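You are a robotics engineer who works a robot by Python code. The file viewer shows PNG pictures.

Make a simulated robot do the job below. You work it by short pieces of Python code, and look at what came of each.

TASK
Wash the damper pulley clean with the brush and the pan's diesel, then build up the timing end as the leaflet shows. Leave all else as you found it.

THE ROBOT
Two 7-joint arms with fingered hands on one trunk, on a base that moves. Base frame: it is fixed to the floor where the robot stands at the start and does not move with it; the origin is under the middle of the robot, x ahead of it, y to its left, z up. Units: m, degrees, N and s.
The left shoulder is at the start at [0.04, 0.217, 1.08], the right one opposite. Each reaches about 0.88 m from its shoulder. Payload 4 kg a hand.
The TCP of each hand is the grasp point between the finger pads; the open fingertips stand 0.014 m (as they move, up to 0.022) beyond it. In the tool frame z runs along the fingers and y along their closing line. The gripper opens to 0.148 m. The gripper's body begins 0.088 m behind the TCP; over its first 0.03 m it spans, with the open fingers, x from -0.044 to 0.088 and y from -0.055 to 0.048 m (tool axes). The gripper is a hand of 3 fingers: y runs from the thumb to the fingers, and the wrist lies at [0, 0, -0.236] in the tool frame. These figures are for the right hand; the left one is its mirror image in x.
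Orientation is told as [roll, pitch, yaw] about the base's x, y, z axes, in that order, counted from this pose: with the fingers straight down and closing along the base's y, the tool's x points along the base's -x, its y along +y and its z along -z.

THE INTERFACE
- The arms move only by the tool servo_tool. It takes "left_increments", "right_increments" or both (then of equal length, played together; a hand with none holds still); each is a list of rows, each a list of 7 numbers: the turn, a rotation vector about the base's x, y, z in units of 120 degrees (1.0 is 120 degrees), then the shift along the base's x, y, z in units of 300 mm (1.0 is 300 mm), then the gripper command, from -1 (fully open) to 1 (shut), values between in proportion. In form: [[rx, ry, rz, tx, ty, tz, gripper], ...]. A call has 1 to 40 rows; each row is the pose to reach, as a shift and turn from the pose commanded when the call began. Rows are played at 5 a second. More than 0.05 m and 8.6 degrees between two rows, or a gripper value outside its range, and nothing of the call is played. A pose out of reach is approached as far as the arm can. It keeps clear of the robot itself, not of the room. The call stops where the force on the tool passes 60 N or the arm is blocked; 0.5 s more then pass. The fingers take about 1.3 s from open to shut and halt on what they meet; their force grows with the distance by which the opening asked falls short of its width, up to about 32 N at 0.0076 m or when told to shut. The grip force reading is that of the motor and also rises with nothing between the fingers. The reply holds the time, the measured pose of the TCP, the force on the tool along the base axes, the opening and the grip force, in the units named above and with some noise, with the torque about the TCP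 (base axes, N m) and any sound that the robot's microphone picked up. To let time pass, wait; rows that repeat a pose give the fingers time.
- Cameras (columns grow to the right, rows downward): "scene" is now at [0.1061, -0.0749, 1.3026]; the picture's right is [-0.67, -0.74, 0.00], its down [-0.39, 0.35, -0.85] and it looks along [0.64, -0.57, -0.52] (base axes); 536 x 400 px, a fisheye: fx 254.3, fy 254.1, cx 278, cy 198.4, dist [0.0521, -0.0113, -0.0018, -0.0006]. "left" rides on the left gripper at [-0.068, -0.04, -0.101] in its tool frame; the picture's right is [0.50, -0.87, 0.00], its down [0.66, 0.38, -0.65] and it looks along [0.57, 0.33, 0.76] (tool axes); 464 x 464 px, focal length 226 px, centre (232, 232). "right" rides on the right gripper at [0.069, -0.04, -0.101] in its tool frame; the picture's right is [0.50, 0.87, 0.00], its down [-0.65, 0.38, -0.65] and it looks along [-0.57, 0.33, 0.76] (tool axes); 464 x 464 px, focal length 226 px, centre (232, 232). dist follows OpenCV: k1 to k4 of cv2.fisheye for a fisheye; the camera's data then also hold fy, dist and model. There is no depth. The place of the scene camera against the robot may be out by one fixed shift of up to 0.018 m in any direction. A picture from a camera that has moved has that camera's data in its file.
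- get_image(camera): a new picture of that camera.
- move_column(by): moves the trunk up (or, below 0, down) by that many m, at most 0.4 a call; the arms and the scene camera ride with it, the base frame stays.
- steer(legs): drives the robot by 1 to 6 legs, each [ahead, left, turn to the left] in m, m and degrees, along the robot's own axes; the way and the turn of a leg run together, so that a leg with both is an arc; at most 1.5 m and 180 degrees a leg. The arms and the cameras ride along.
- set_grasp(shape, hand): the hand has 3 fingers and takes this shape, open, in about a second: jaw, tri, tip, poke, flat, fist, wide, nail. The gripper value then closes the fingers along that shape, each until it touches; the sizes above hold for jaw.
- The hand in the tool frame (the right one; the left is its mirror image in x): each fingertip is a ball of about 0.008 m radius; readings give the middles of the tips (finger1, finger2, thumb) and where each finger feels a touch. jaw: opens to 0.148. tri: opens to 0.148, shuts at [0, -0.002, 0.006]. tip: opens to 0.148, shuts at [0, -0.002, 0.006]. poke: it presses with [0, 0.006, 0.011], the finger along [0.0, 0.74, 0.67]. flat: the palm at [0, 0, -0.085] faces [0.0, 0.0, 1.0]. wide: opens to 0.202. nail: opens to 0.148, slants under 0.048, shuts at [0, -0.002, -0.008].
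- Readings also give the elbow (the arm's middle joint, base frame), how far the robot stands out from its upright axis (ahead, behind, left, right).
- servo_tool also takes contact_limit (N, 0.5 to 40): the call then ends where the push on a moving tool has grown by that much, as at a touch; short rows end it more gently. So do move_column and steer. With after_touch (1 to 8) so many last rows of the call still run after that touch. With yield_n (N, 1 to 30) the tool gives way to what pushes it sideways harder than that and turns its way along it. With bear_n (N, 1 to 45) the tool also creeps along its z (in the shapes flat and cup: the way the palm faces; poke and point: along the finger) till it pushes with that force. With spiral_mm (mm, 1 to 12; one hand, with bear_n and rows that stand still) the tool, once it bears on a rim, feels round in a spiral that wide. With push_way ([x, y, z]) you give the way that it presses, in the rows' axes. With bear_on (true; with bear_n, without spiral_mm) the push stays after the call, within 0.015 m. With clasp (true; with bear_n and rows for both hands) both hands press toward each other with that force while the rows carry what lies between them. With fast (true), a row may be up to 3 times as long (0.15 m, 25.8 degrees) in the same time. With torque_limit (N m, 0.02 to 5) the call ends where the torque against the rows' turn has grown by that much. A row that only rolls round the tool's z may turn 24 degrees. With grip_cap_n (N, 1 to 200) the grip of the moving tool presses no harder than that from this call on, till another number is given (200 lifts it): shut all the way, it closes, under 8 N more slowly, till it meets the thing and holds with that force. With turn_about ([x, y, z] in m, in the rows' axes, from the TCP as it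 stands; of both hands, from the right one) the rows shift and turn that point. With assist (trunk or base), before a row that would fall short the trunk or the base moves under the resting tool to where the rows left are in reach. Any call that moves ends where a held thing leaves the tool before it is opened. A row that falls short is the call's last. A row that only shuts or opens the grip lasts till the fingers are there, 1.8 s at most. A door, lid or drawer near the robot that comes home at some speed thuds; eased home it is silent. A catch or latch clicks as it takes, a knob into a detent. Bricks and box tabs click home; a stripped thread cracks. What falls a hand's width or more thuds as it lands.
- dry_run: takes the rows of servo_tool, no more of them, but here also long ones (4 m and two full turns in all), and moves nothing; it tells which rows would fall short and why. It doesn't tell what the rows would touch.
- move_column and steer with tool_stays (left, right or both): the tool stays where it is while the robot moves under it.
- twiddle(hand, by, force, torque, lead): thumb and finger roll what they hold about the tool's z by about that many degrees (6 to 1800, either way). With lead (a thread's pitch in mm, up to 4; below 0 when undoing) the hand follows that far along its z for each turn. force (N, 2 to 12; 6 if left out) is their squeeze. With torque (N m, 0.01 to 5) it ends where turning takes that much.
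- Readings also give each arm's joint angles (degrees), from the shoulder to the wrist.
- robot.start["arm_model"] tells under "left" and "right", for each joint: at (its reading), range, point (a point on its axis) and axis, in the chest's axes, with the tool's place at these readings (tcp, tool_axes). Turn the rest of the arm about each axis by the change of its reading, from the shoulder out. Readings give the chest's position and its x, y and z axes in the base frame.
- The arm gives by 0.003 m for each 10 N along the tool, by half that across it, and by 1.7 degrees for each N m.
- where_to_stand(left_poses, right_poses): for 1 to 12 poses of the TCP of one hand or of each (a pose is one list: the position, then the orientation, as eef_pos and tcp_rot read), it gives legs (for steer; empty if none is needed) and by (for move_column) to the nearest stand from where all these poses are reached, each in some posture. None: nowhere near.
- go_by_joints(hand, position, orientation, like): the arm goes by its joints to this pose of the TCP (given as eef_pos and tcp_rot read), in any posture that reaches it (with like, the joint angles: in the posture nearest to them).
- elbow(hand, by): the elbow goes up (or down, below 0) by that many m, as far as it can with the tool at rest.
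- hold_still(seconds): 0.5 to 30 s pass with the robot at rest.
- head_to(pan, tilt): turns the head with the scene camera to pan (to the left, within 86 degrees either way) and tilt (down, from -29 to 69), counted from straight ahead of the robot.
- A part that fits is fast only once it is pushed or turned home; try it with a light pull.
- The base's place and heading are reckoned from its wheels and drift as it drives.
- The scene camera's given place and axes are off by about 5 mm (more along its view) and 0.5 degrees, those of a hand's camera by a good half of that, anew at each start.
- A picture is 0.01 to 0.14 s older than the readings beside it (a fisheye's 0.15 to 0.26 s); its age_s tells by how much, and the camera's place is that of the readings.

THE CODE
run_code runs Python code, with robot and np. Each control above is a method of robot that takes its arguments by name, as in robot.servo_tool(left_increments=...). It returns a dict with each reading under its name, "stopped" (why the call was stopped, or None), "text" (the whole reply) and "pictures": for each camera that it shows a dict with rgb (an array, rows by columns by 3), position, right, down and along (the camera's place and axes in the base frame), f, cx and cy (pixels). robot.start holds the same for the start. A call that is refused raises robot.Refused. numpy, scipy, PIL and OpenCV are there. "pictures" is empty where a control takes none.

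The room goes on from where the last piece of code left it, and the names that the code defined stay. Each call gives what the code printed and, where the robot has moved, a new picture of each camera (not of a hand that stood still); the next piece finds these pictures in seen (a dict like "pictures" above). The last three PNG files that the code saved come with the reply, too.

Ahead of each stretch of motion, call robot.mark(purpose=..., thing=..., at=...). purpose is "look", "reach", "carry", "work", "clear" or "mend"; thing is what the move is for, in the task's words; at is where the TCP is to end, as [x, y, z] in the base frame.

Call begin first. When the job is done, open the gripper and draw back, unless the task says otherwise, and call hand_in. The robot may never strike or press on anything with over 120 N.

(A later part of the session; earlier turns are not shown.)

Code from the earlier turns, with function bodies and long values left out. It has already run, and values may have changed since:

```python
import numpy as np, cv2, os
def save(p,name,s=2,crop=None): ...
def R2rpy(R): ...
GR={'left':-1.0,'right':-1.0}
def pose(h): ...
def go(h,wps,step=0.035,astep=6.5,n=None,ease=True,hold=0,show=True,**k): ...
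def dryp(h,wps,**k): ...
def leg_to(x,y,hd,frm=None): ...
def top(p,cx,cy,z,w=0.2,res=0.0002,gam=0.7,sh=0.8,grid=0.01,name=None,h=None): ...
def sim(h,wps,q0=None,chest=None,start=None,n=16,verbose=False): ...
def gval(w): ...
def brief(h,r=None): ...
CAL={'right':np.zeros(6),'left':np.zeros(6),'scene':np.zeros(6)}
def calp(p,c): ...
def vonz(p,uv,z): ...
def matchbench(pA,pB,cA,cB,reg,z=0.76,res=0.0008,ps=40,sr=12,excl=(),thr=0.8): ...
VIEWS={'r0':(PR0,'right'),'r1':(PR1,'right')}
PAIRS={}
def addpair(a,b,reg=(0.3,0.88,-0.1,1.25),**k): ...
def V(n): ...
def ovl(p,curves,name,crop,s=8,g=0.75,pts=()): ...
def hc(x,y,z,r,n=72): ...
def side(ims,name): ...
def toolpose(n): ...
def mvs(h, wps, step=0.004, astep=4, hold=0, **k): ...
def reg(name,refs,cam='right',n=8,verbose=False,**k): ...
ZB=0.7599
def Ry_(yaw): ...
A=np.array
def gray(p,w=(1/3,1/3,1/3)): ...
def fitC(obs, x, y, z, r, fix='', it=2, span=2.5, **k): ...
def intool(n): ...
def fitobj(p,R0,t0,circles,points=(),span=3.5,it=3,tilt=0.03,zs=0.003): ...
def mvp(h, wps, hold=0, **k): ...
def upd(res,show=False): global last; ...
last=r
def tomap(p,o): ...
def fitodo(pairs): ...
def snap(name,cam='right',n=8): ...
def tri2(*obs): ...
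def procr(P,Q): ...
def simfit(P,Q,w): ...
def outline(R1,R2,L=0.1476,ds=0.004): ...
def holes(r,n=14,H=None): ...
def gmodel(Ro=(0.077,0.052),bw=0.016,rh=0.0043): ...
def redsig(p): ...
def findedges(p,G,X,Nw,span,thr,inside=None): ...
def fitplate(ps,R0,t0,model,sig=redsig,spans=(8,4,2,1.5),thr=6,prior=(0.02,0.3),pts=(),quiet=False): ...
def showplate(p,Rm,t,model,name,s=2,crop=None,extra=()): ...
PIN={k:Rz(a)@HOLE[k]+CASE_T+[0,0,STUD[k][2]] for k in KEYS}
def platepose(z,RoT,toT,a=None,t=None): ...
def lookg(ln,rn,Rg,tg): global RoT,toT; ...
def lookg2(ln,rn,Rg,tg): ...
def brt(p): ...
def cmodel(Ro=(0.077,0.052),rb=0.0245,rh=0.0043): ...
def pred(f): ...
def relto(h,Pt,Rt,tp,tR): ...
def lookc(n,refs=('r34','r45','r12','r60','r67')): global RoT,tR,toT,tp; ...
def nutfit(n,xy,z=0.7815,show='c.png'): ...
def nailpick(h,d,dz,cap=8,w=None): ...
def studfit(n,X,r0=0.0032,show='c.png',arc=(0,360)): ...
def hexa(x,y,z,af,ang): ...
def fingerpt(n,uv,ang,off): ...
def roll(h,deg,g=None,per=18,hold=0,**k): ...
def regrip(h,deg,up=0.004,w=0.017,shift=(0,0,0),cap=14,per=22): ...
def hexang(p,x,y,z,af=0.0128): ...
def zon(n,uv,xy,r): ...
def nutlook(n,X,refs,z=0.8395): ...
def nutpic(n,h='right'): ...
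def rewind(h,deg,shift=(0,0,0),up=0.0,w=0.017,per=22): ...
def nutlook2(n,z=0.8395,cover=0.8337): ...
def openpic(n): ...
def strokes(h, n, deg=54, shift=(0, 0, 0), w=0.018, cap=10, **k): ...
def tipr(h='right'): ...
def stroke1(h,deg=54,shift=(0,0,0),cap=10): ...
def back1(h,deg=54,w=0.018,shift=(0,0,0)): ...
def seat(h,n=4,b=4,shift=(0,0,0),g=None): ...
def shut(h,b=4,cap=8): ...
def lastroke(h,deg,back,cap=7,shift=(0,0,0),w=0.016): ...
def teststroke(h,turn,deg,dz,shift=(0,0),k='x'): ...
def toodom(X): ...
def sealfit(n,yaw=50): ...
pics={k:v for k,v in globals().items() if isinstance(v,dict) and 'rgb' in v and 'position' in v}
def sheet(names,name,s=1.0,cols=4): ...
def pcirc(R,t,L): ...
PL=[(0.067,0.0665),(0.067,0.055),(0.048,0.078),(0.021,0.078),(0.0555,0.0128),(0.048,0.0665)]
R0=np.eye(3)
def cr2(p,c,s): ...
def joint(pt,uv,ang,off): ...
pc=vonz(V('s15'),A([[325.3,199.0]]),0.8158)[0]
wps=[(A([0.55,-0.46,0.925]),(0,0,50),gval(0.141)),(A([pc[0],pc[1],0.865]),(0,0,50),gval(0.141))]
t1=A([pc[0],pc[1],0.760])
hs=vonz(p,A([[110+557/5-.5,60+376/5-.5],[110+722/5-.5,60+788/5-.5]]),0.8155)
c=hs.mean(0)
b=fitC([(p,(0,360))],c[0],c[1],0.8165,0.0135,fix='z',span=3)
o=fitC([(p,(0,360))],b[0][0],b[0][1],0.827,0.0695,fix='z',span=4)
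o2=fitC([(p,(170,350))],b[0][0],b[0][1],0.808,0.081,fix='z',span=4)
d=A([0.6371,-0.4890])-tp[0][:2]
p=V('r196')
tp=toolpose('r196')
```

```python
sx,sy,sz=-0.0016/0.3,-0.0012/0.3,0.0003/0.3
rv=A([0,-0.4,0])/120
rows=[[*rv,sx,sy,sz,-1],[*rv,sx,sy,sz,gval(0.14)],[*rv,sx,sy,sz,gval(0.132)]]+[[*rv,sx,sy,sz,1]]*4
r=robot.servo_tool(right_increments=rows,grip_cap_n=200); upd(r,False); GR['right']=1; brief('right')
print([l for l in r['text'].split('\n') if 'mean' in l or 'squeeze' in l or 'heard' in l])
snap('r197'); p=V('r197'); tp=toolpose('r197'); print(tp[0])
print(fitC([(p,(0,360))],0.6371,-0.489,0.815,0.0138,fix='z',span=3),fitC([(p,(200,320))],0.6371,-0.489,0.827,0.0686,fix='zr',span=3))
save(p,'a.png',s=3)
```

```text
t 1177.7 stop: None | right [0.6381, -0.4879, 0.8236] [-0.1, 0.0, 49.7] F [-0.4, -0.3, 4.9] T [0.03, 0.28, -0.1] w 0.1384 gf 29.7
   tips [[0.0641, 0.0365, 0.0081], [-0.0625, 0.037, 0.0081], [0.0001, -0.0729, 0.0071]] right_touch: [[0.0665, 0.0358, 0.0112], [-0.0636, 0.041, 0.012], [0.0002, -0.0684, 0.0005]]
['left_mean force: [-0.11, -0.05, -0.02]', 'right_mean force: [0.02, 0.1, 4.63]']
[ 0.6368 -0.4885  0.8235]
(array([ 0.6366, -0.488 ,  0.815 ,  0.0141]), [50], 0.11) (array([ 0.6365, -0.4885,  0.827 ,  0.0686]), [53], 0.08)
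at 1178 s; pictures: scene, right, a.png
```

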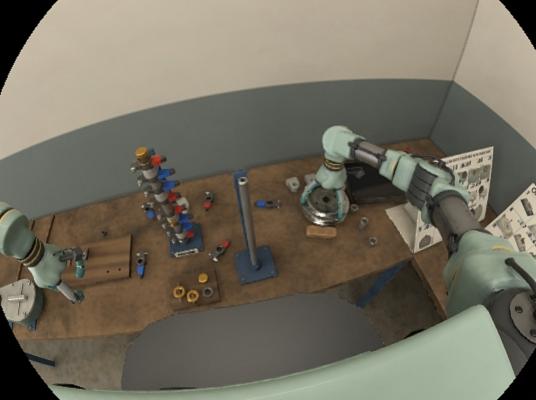

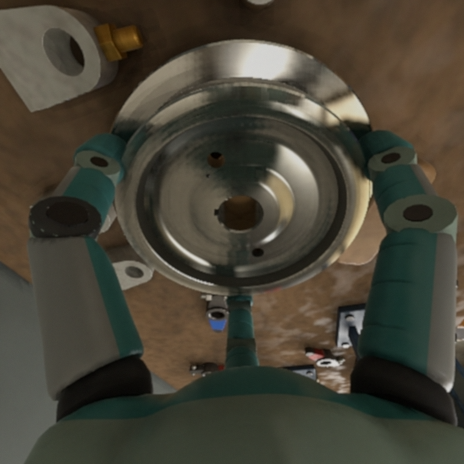

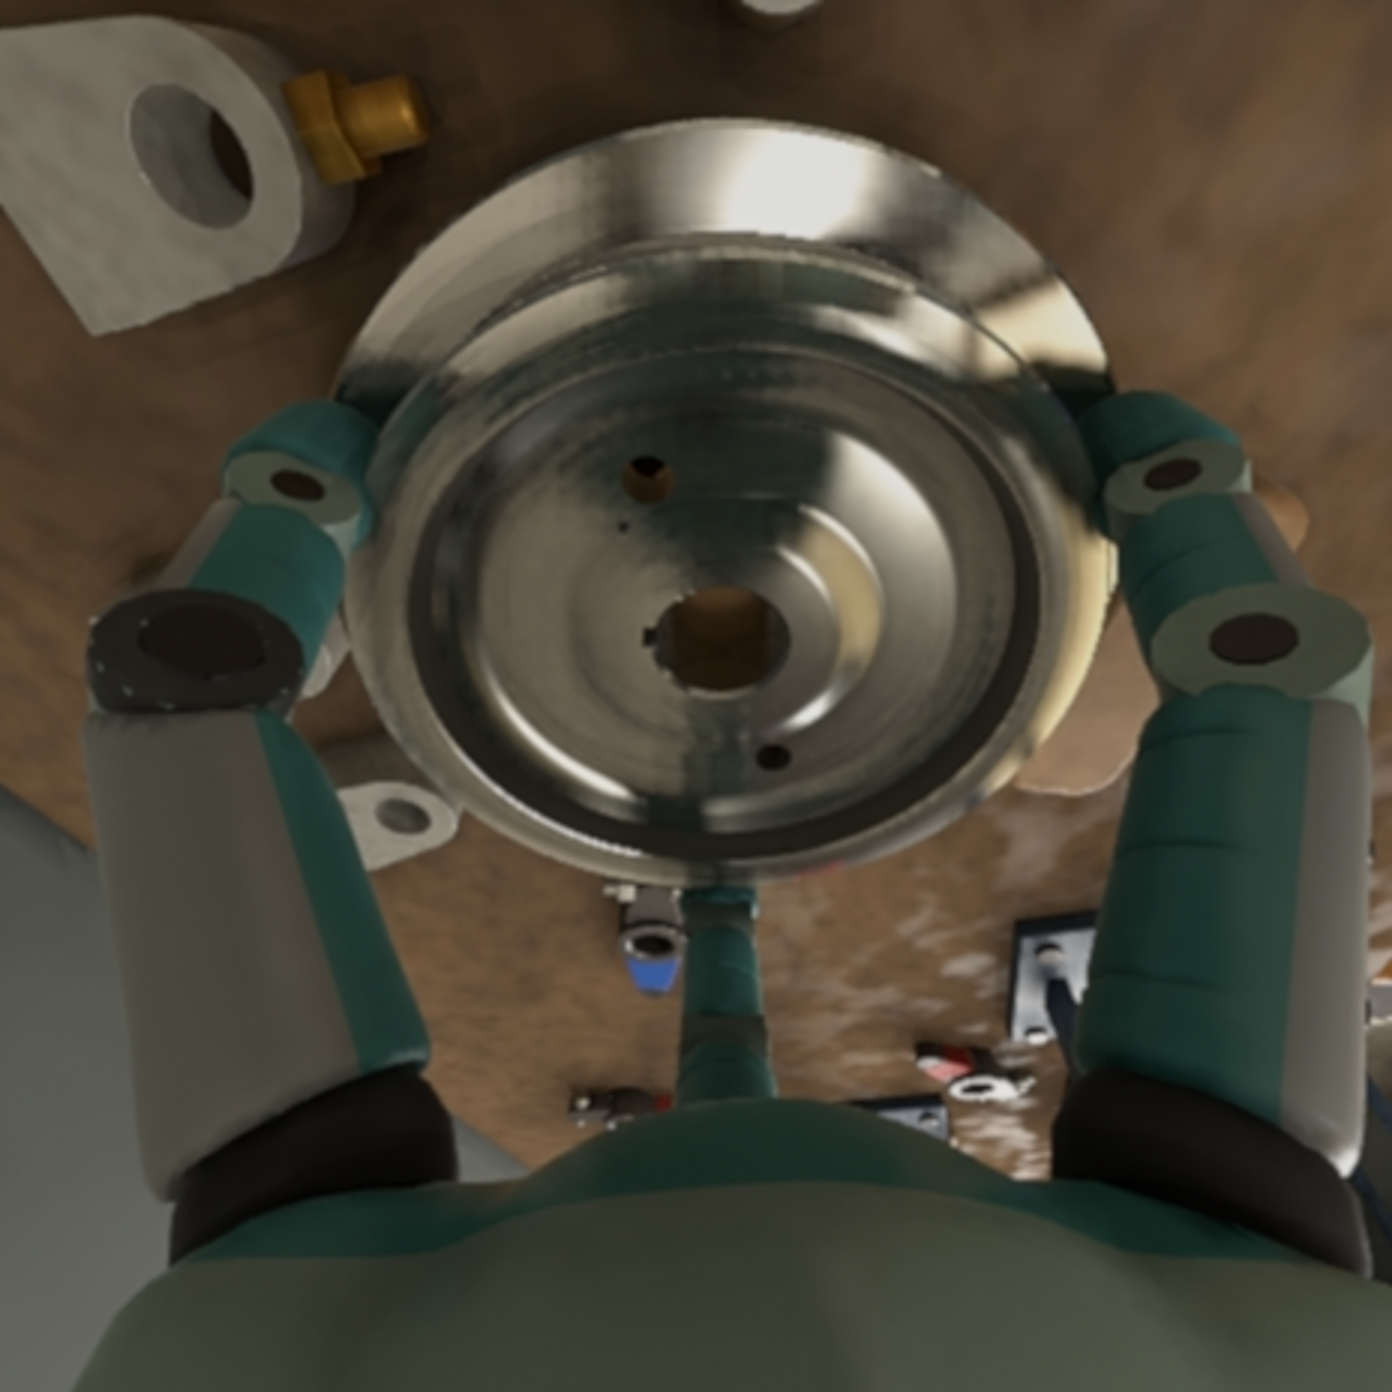

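```python
def blob(n,uv,rad=9):
    G=gray(VIEWS[n][0],(1/3,1/3,1/3)); u0,v0=int(round(uv[0])),int(round(uv[1]))
    P=G[v0-rad:v0+rad+1,u0-rad:u0+rad+1]; bg=np.percentile(P,60); w=np.clip(0.75*bg-P,0,0.25*bg)
    yy,xx=np.mgrid[-rad:rad+1,-rad:rad+1]; return A([u0+(w*xx).sum()/w.sum(),v0+(w*yy).sum()/w.sum()])
def pulz(n,z0=-0.0035):
    it=intool(n)
    # tool frame: camera at azimuth -30 deg; far side 150
    o=fitC([(it,(-85,25)),(it,(100,200))],0,0,z0,0.0686,fix='r',span=3)
    b=fitC([(it,(-65,5))],o[0][0],o[0][1],o[0][2]+0.019,0.0805,fix='xyr',span=3)
    return np.round(o[0]*1000,2),o[1:],np.round(b[0][2]*1000,2),b[1:]
print(pulz('r197'))
robot.mark(purpose='carry',thing='damper pulley',at=[0.400,0.720,0.975])
r=mvs('right',[((0,0,0.02),0,None,0.003)]); brief('right')
snap('r198'); print(last['t'],pulz('r198'))
r=robot.hold_still(seconds=2); upd(r,False); brief('right'); print([l for l in r['text'].split('\n') if 'mean' in l or 'heard' in l])
snap('r199'); print(last['t'],pulz('r199'))
for n in ('r197','r198','r199'): print(blob(n,(257.5,252),8).round(2))
save(V('r199'),'a.png',s=3)
```

```text
(array([ 0.18,  0.23, -3.78, 68.6 ]), ([53, 53], 0.09), np.float64(12.83), ([66], 0.2))
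t 1180.5 stop: None | right [0.636, -0.4898, 0.8417] [-0.4, -0.1, 49.8] F [-0.7, -0.4, -22.5] T [0.03, -0.02, -0.02] w 0.1369 gf 32.2
   tips [[0.0622, 0.0366, 0.0079], [-0.0614, 0.0357, 0.0091], [0.0002, -0.0718, 0.0086]] right_touch: [[0.0591, 0.0347, 0.005], [-0.0569, 0.0337, 0.006], [0.0, -0.068, 0.0001]]
1180.5 (array([-0.19,  0.32, -2.23, 68.6 ]), ([54, 57], 0.09), np.float64(11.33), ([45], 0.19))
t 1182.5 stop: None | right [0.6361, -0.4897, 0.8417] [-0.4, -0.1, 49.8] F [-0.3, 0.2, -22.5] T [-0.03, -0.03, -0.01] w 0.1369 gf 32.1
   tips [[0.0622, 0.0366, 0.0079], [-0.0614, 0.0357, 0.0091], [0.0002, -0.0718, 0.0086]] right_touch: [[0.0589, 0.0337, 0.0049], [-0.0573, 0.0343, 0.0061], [0.0006, -0.0675, -0.0004]]
['left_mean force: [-0.1, -0.02, -0.01]', 'right_mean force: [-0.05, -0.03, -22.58]']
1182.5 (array([-0.2 ,  0.3 , -2.22, 68.6 ]), ([55, 59], 0.1), np.float64(11.24), ([46], 0.17))
[257.2  251.95]
[256.85 250.73]
[256.83 250.72]
at 1183 s; pictures: scene, right, a.png
```

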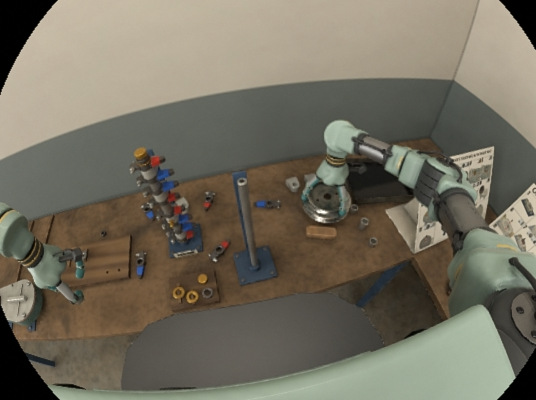

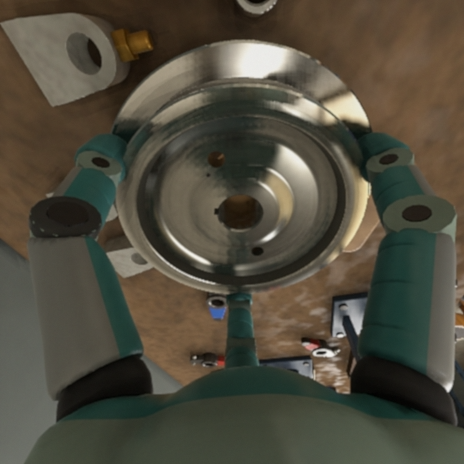

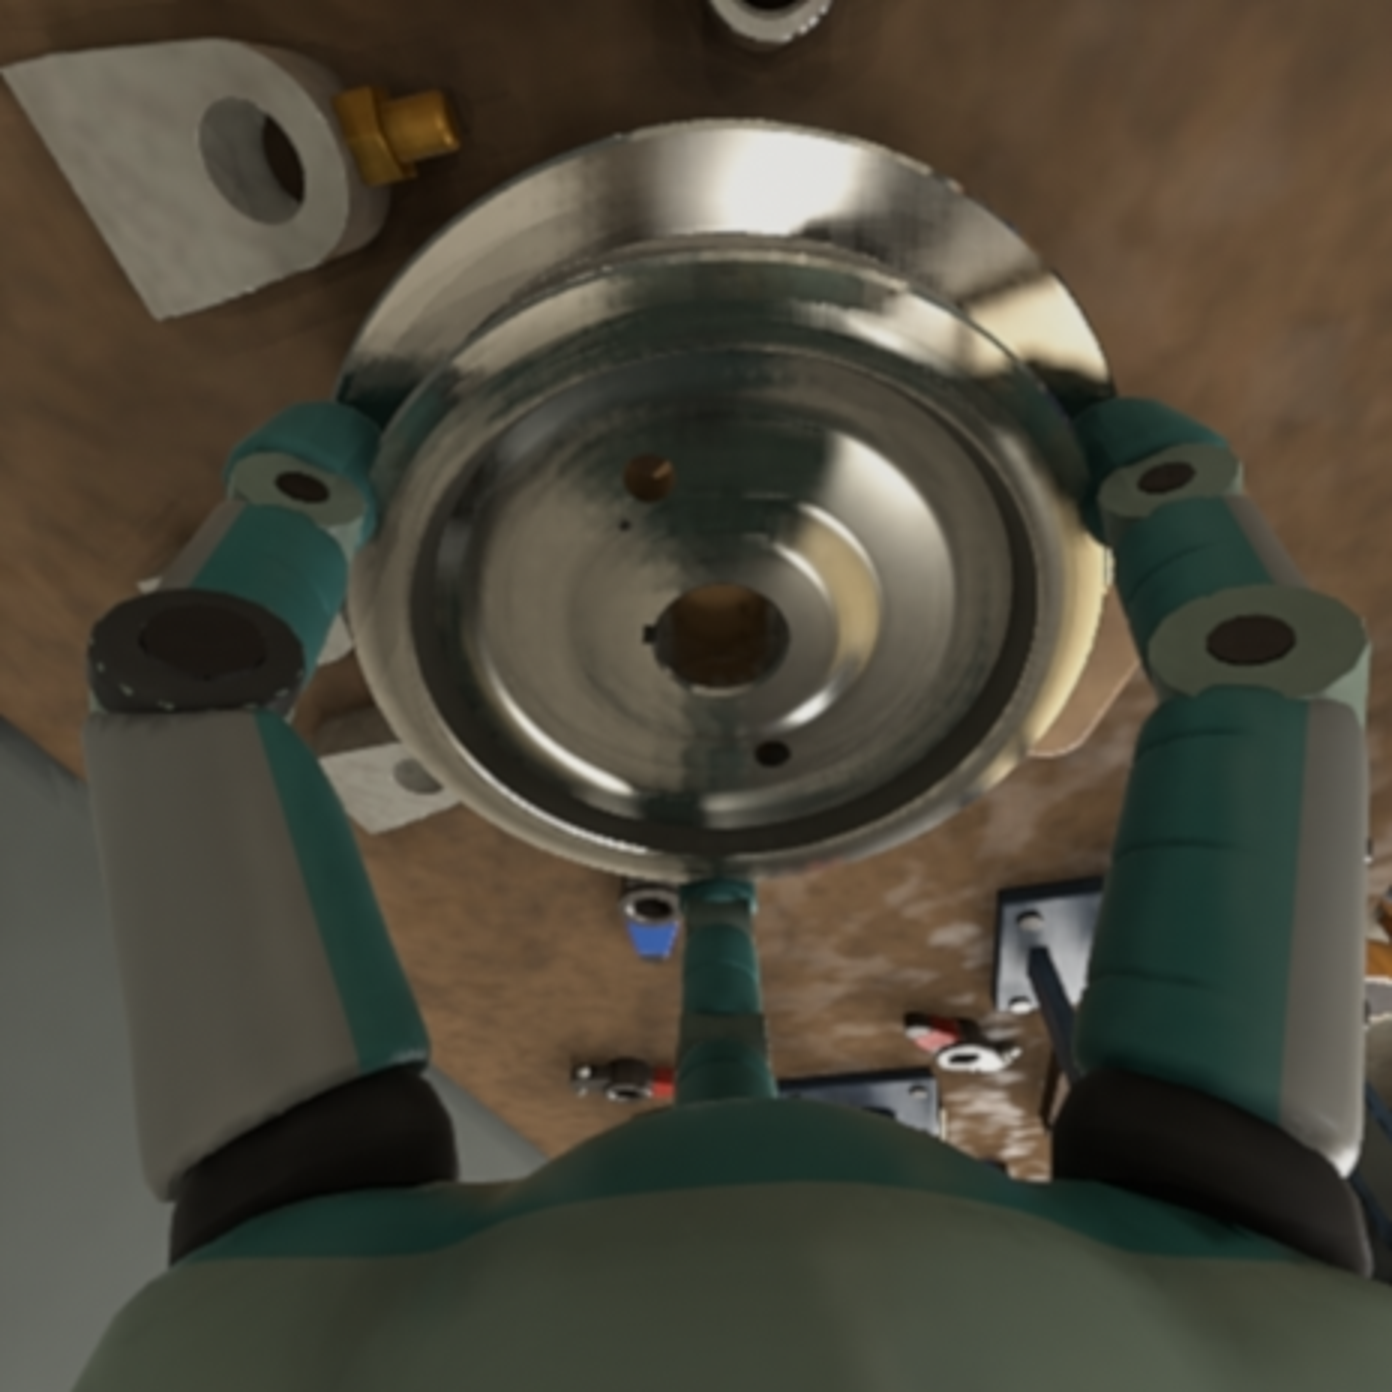

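```python
wps=[(A([0.625,-0.486,0.895]),(0,0,50),1),(A([0.53,-0.455,0.955]),(0,0,46),1),(A([0.395,-0.41,0.985]),(0,0,40),1)]
sim('right',wps)
r=go('right',wps,step=0.022,show=False); brief('right')
snap('r200'); snap('s17','scene'); print(last['t'],pulz('r200'),blob('r200',(257,251),8).round(2))
a=top(V('s17'),0.65,-0.50,0.775,w=0.34,res=0.0004); b=top(pics['SC5'],0.64,-0.51,0.775,w=0.34,res=0.0004)
side([a,b],'a.png')
```

```text
right end q [  81.   54.  -90.  136.  115. -108.  -13.] el [ 0.33  -0.682  1.232] short 0.0 {'leaflet': 0.144, 'post': 0.131, 'pattern': 0.38}
t 1187.2 stop: None | right [0.394, -0.4094, 0.9832] [0.1, 0.1, 40.1] F [1.4, 0.2, -22.9] T [0.05, 0.0, 0.02] w 0.1368 gf 32.1
   tips [[0.0622, 0.0366, 0.0079], [-0.0614, 0.0357, 0.0091], [0.0002, -0.0718, 0.0086]] right_touch: [[0.0586, 0.0339, 0.0047], [-0.0584, 0.0339, 0.0071], [0.0005, -0.0673, -0.0001]]
1187.2 (array([-0.21,  0.23, -2.16, 68.6 ]), ([49, 60], 0.09), np.float64(15.14), ([65], 0.09)) [256.81 250.59]
at 1187 s; pictures: scene, right, a.png
```

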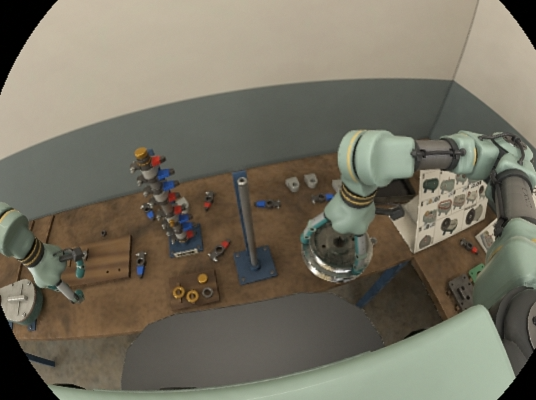

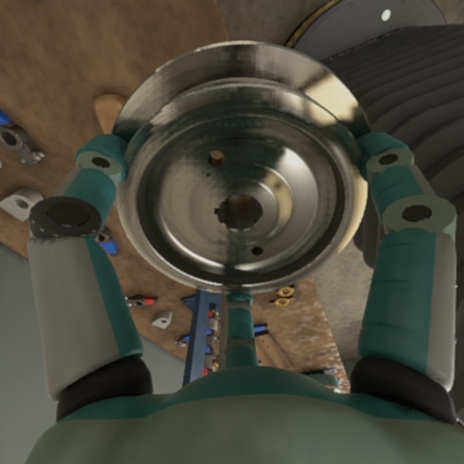

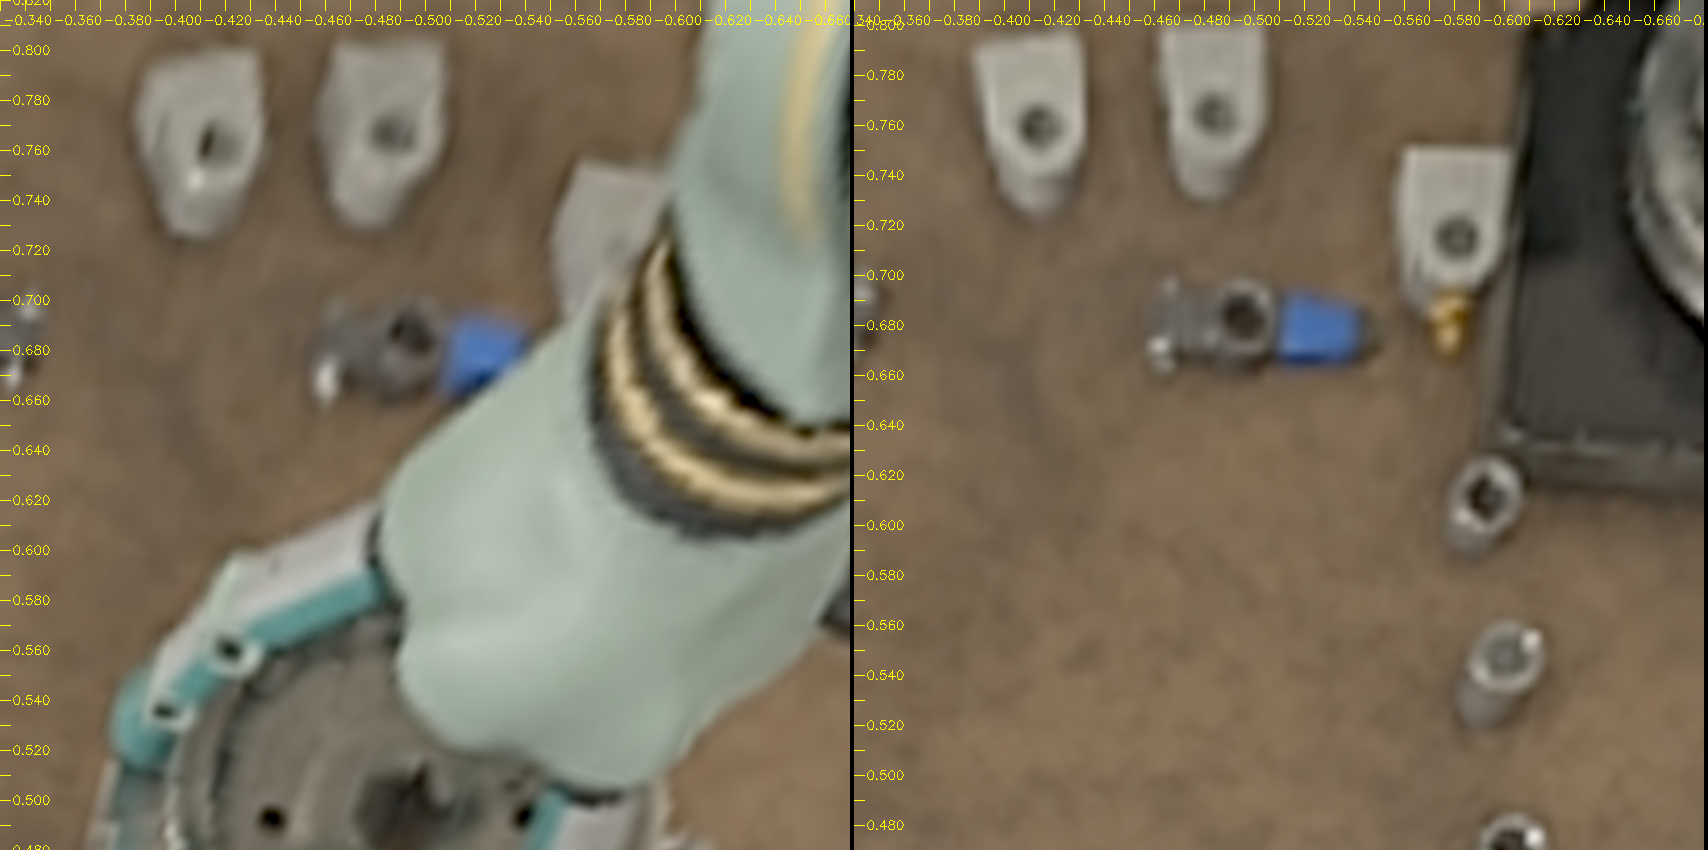

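```python
f=last['robot x, y, heading']; legs=[]
for p in [(-0.04,-0.11,0),(-0.04,0.31,0),(0.055,0.58,0)]: legs.append(leg_to(*p,frm=f)); f=p
print(np.round(legs,3),last['stands out'])
r=robot.steer(legs=legs); upd(r,False); print(r['stopped'],r['robot x, y, heading']); brief('right')
ODO=A([-0.004,-0.014,-0.2])
snap('r201'); snap('s18','scene'); print(last['t'],pulz('r201'),blob('r201',(257,251),8).round(2))
```

```text
[[-0.086  0.079 -0.2  ]
 [ 0.     0.42   0.   ]
 [ 0.095  0.27   0.   ]] [0.417, 0.276, 0.644, 0.555]
None [0.0507, 0.5839, -0.2]
t 1193.4 stop: None | right [0.3972, 0.3602, 0.9827] [0.0, 0.1, 39.8] F [-0.7, -0.5, -23.4] T [0.02, 0.0, 0.0] w 0.1367 gf 32.2
   tips [[0.0622, 0.0366, 0.0079], [-0.0614, 0.0357, 0.0091], [0.0002, -0.0718, 0.0086]] right_touch: [[0.0577, 0.0343, 0.0049], [-0.0577, 0.034, 0.006], [0.0, -0.068, -0.0002]]
1193.4 (array([ 0.43, -0.56, -2.55, 68.6 ]), ([56, 70], 0.17), np.float64(25.43), ([53], 0.12)) [256.88 250.66]
at 1193 s; pictures: scene, right, left
```

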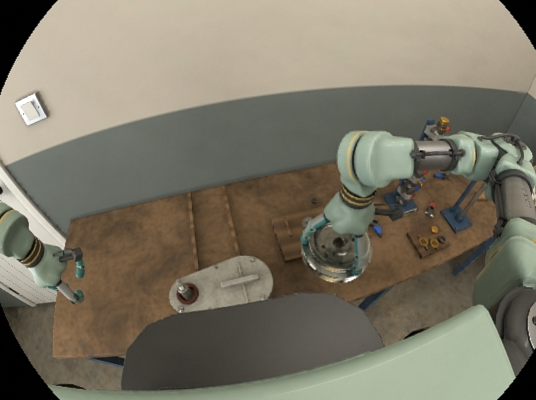

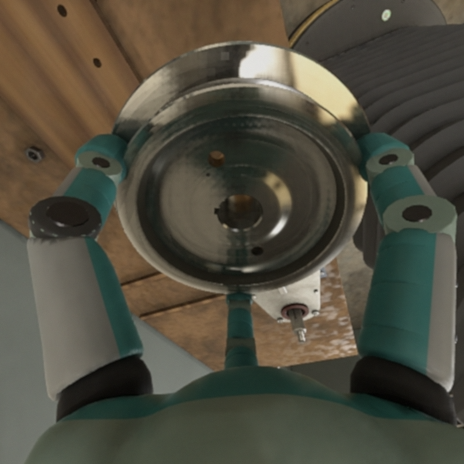

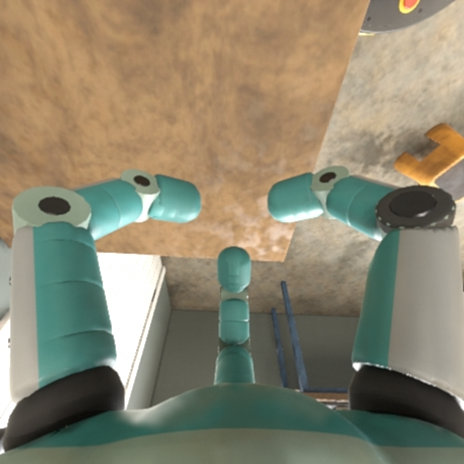

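```python
refs=['r34','r52','r55','r59','r60','r72','r188','r189','r193','r45','r12']
ns={b:addpair('r201',b) for b in refs}; print(ns)
prs=[('r201',b) for b in refs if ('r201',b) in PAIRS and b!='r188']
o=fitodo(prs); print(o)
cur=[hc(0.4001,0.7201,0.8388,0.029),hc(0.4001,0.7201,0.8795,0.0125),hc(0.4001,0.7201,0.9003,0.006)]
pp=calp(tomap(VIEWS['r201'][0],o[0]),CAL['right']); ps_=calp(tomap(VIEWS['s18'][0],o[0]),CAL['scene'])
a=ovl(pp,cur,None,(260,285,330,355),s=12); b=ovl(ps_,cur,None,(150,255,230,325),s=12)
side([a,b],'a.png')
side([top(intool('r201'),0,0,0.010,w=0.09,res=0.0001),top(intool('r199'),0,0,0.010,w=0.09,res=0.0001)],'b.png')
```

```text
{'r34': 80, 'r52': 80, 'r55': 80, 'r59': 69, 'r60': 73, 'r72': 80, 'r188': 9, 'r189': 80, 'r193': 70, 'r45': 80, 'r12': 80}
(array([0.0031, 0.0061, 0.0138]), np.float64(0.5882591908988877))
at 1193 s; pictures: a.png, b.png
```

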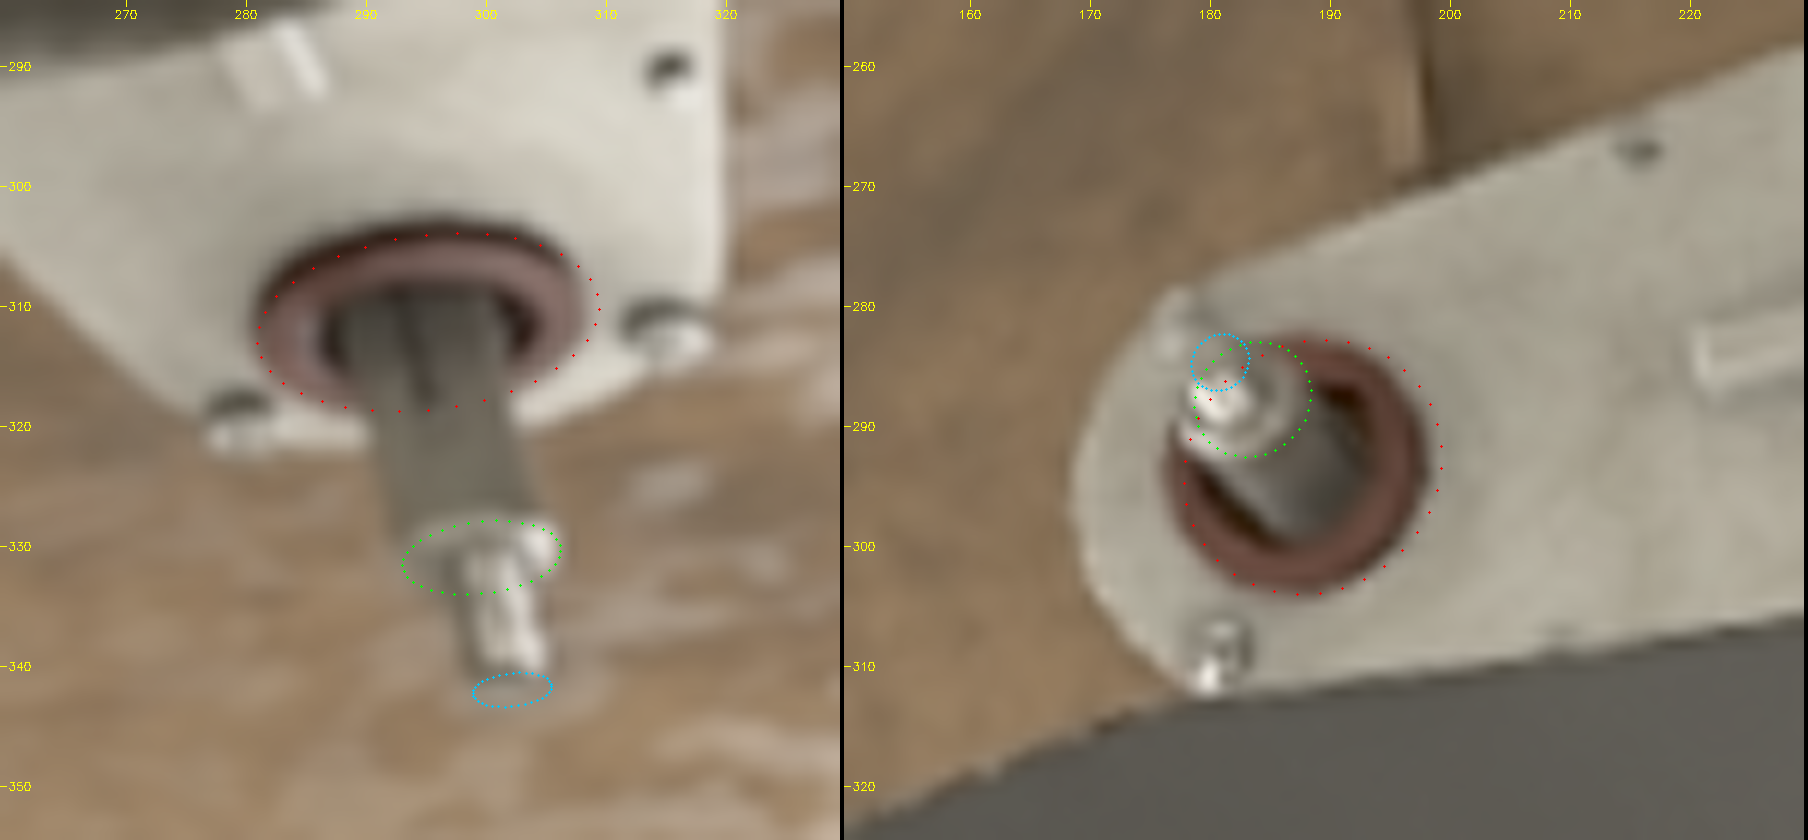

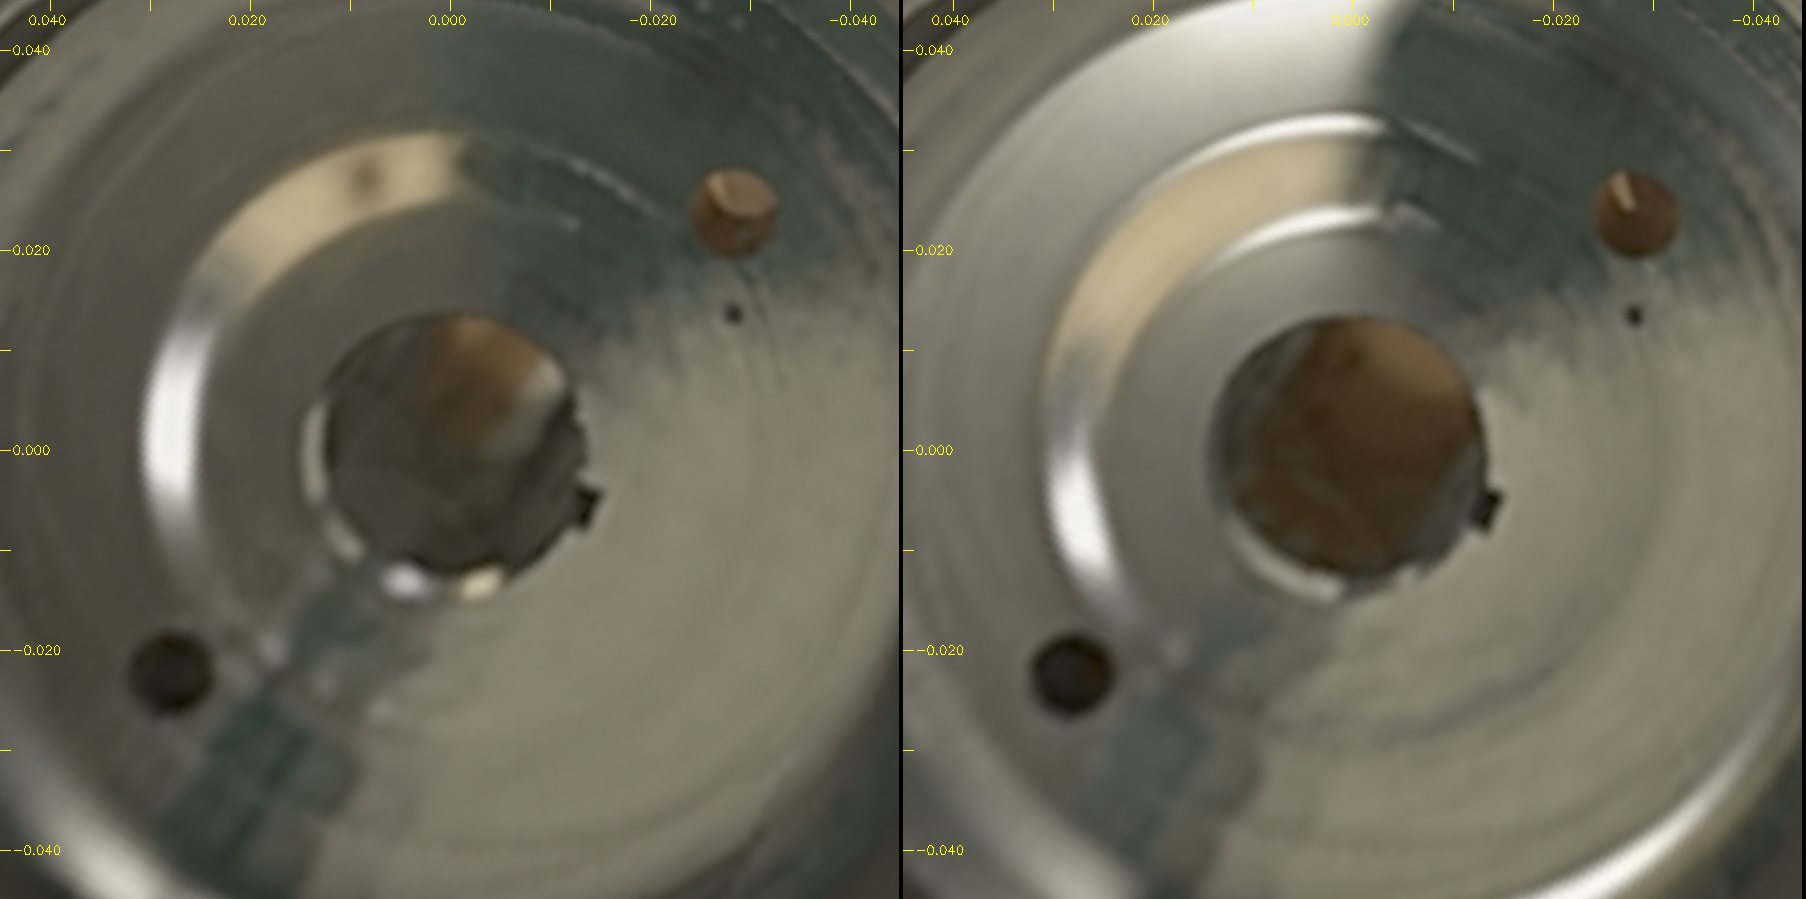

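```python
ODO=A([-0.004+0.0031,-0.014+0.0061,-0.19]); c=toodom([0.4001,0.7201,0.9]); print(c)
def pulpose(n,verbose=True):
    it=intool(n); Rf=np.diag([1.,-1,-1])  # object z up = -tool z ; origin at the top face centre
    circ=[(0,0,0,0.0686,0,(-25,85)),(0,0,0,0.0686,0,(160,260)),(0,0,-0.019,0.0805,0,(-10,70))]
    return fitobj(it,Rf,A([0,0,-0.0025]),circ[:2],span=2.5,tilt=0.05,zs=0.01)
for n in ('r196','r197','r198','r199','r200','r201'): pulpose(n)
wps=[(A([0.402,0.55,0.985]),(0,0,10),1),(A([c[0],c[1],0.976]),(0,0,-18.5),1)]
sim('right',wps); print(dryp('right',wps))
```

```text
[0.4007 0.728  0.9   ]
fit n [46, 60] t [ 0.0001  0.0005 -0.0014] axis [ 0.0216 -0.0151 -0.9997] xdir -0.1 sd [0.15 0.15 0.4 ] [ 0.38  0.39 28.48]
fit n [47, 45] t [ 0.0002  0.0001 -0.004 ] axis [-0.0042  0.0013 -1.    ] xdir -0.0 sd [0.11 0.15 0.32] [ 0.19  0.26 28.64]
fit n [46, 48] t [ 0.      0.0005 -0.0025] axis [-0.0014  0.0052 -1.    ] xdir 0.0 sd [0.12 0.15 0.32] [ 0.2   0.27 28.64]
fit n [46, 50] t [-0.      0.0005 -0.0024] axis [-0.001   0.0044 -1.    ] xdir 0.0 sd [0.12 0.15 0.33] [ 0.2   0.27 28.64]
fit n [41, 55] t [-0.0002  0.0005 -0.0018] axis [ 0.0069  0.0033 -1.    ] xdir 0.0 sd [0.11 0.16 0.34] [ 0.2   0.29 28.63]
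fit n [43, 60] t [ 0.0005  0.0008 -0.0018] axis [ 0.0131  0.0189 -0.9997] xdir -0.0 sd [0.11 0.14 0.37] [ 0.27  0.42 28.51]
right end q [  89.  -10. -100.   96.  117.  -97.   64.] el [0.447 0.456 1.257] short 0.0 {'leaflet': 0.811, 'post': 0.304, 'pattern': 0.218}
every row is in reach
every row is in reach
right fingertips at the last pose, as now bent (base frame): [[0.355, 0.782, 0.969], [0.472, 0.742, 0.968], [0.379, 0.659, 0.969]]
at 1193 s; pictures: scene
```

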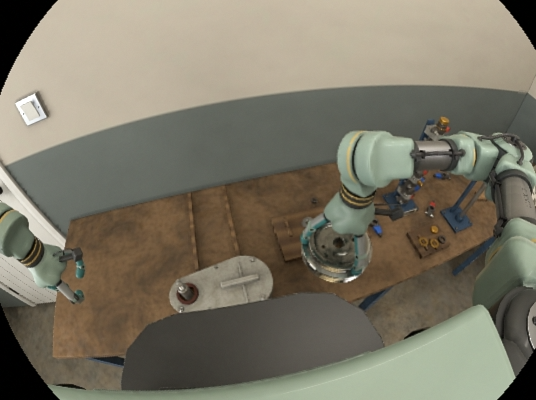

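```python
r=go('right',wps,step=0.025,astep=5,show=False); brief('right')
REFS=['r26','r34','r45','r52','r55','r12','r59','r60','r72','r189','r193']
tp=reg('r202',REFS); print(tp[0],R2rpy(tp[1])); print(blob('r202',(257,251),8).round(2)); snap('s19','scene')
save(V('r202'),'a.png',s=3)
```

```text
t 1197.9 stop: None | right [0.4018, 0.7277, 0.9757] [-0.3, 0.3, -18.4] F [-0.6, -0.4, -22.0] T [-0.01, -0.02, -0.02] w 0.1367 gf 32.1
   tips [[0.0622, 0.0366, 0.0079], [-0.0614, 0.0357, 0.0091], [0.0002, -0.0718, 0.0086]] right_touch: [[0.0583, 0.0336, 0.0053], [-0.0585, 0.0343, 0.0055], [0.0006, -0.0678, -0.0002]]
r202 matches [28, 80, 54, 80, 80, 79, 15, 32, 40, 38, 64] corr mm [-3.   -0.9  -1.46] deg [ 0.06  0.01 -0.01] rms 0.43
[0.4009 0.717  0.9765] [ -0.2083   0.4425 -18.5938]
[256.66 250.06]
at 1198 s; pictures: scene, right, a.png
```

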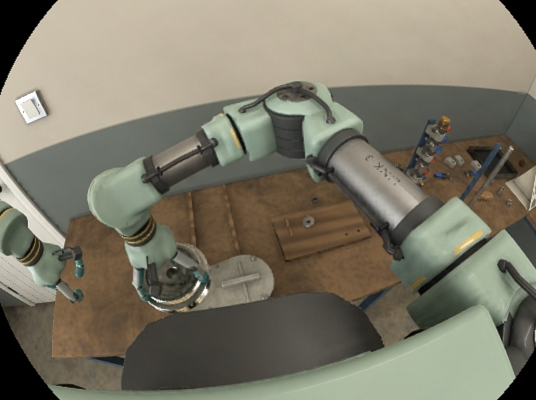

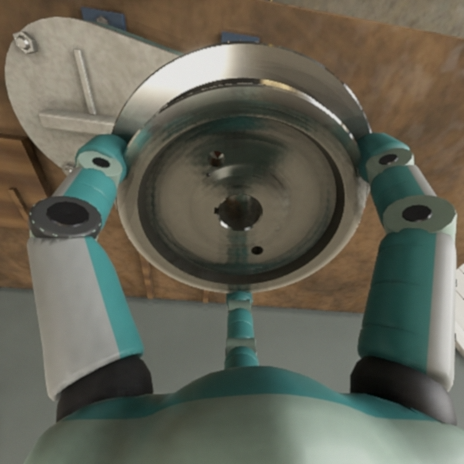

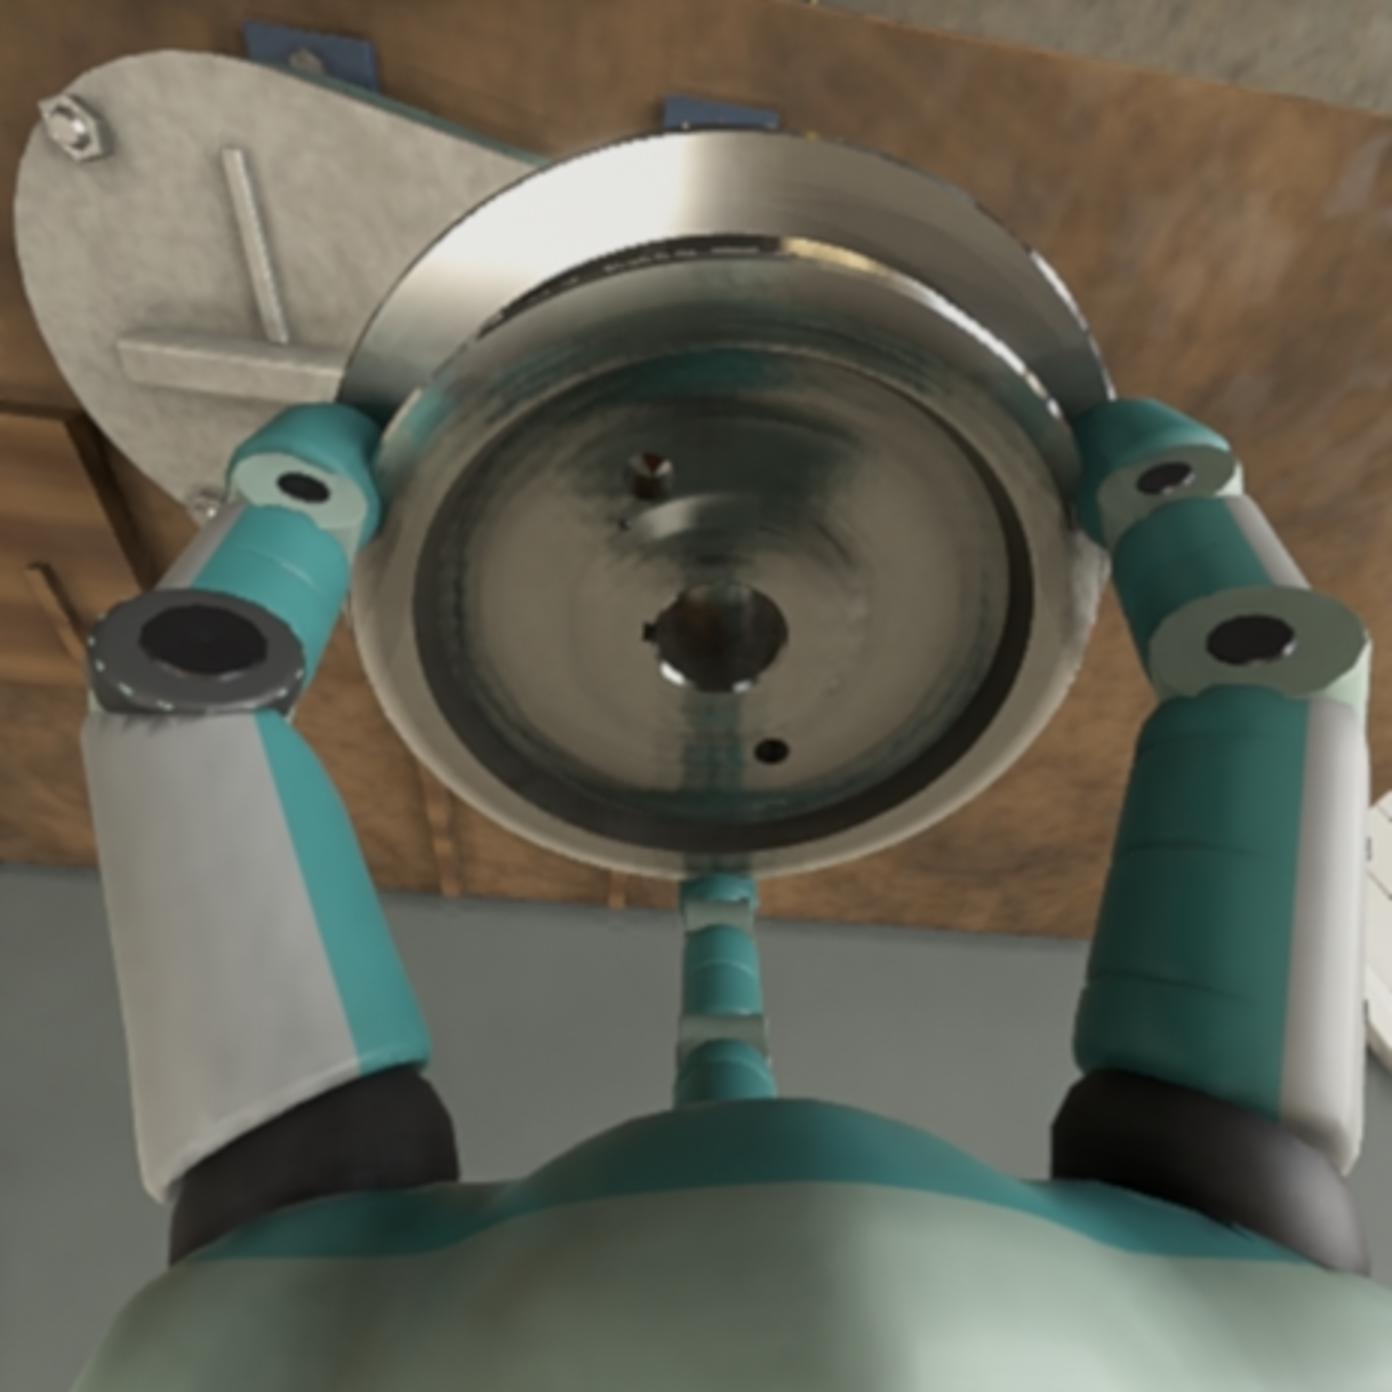

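```python
def hubend(n):
    Rp,tpul=pulpose(n); tp,Rt=toolpose(n)[:2]
    face=tp+Rt@tpul; ax=Rt@Rp[:,2]; hub=face-0.067*ax
    print('face',face.round(4),'axis',ax.round(4),'hub',hub.round(4),'off mm',((hub-[0.4002,0.7199,0.8795])*1000).round(1)); return hub,ax
hub,ax=hubend('r202')
it=intool('r202'); print(fitC([(it,(0,360))],0,0,0.010,0.0135,fix='z',span=2))
tp,Rt=toolpose('r202')[:2]; print(tp+Rt@A([0,0.0004,0.0655]))
p=V('r202')
cur=[hc(*PIN[k][:2],0.842,0.004) for k in PIN] if isinstance(PIN,dict) else []
print(PIN)
a=ovl(p,cur,'a.png',(0,0,140,190),s=7)
```

```text
fit n [38, 56] t [ 0.0003  0.0007 -0.0019] axis [-0.0011  0.0113 -0.9999] xdir 0.0 sd [0.13 0.19 0.4 ] [ 0.18  0.39 28.6 ]
face [0.4008 0.7178 0.9785] axis [0.0131 0.0113 0.9999] hub [0.3999 0.717  0.9115] off mm [-0.3 -2.9 32. ]
(array([ 0.0009, -0.0003,  0.01  ,  0.0132]), [57], 0.16)
[0.4005 0.7173 0.911 ]
{'stud1': array([0.3554, 0.5301, 0.842 ]), 'stud2': array([0.3608, 0.7397, 0.842 ]), 'stud3': array([0.468 , 0.5371, 0.842 ]), 'stud4': array([0.4366, 0.7445, 0.842 ]), 'dowN': array([0.3497, 0.6651, 0.839 ]), 'dowF': array([0.4647, 0.6379, 0.839 ])}
at 1198 s; pictures: a.png
```

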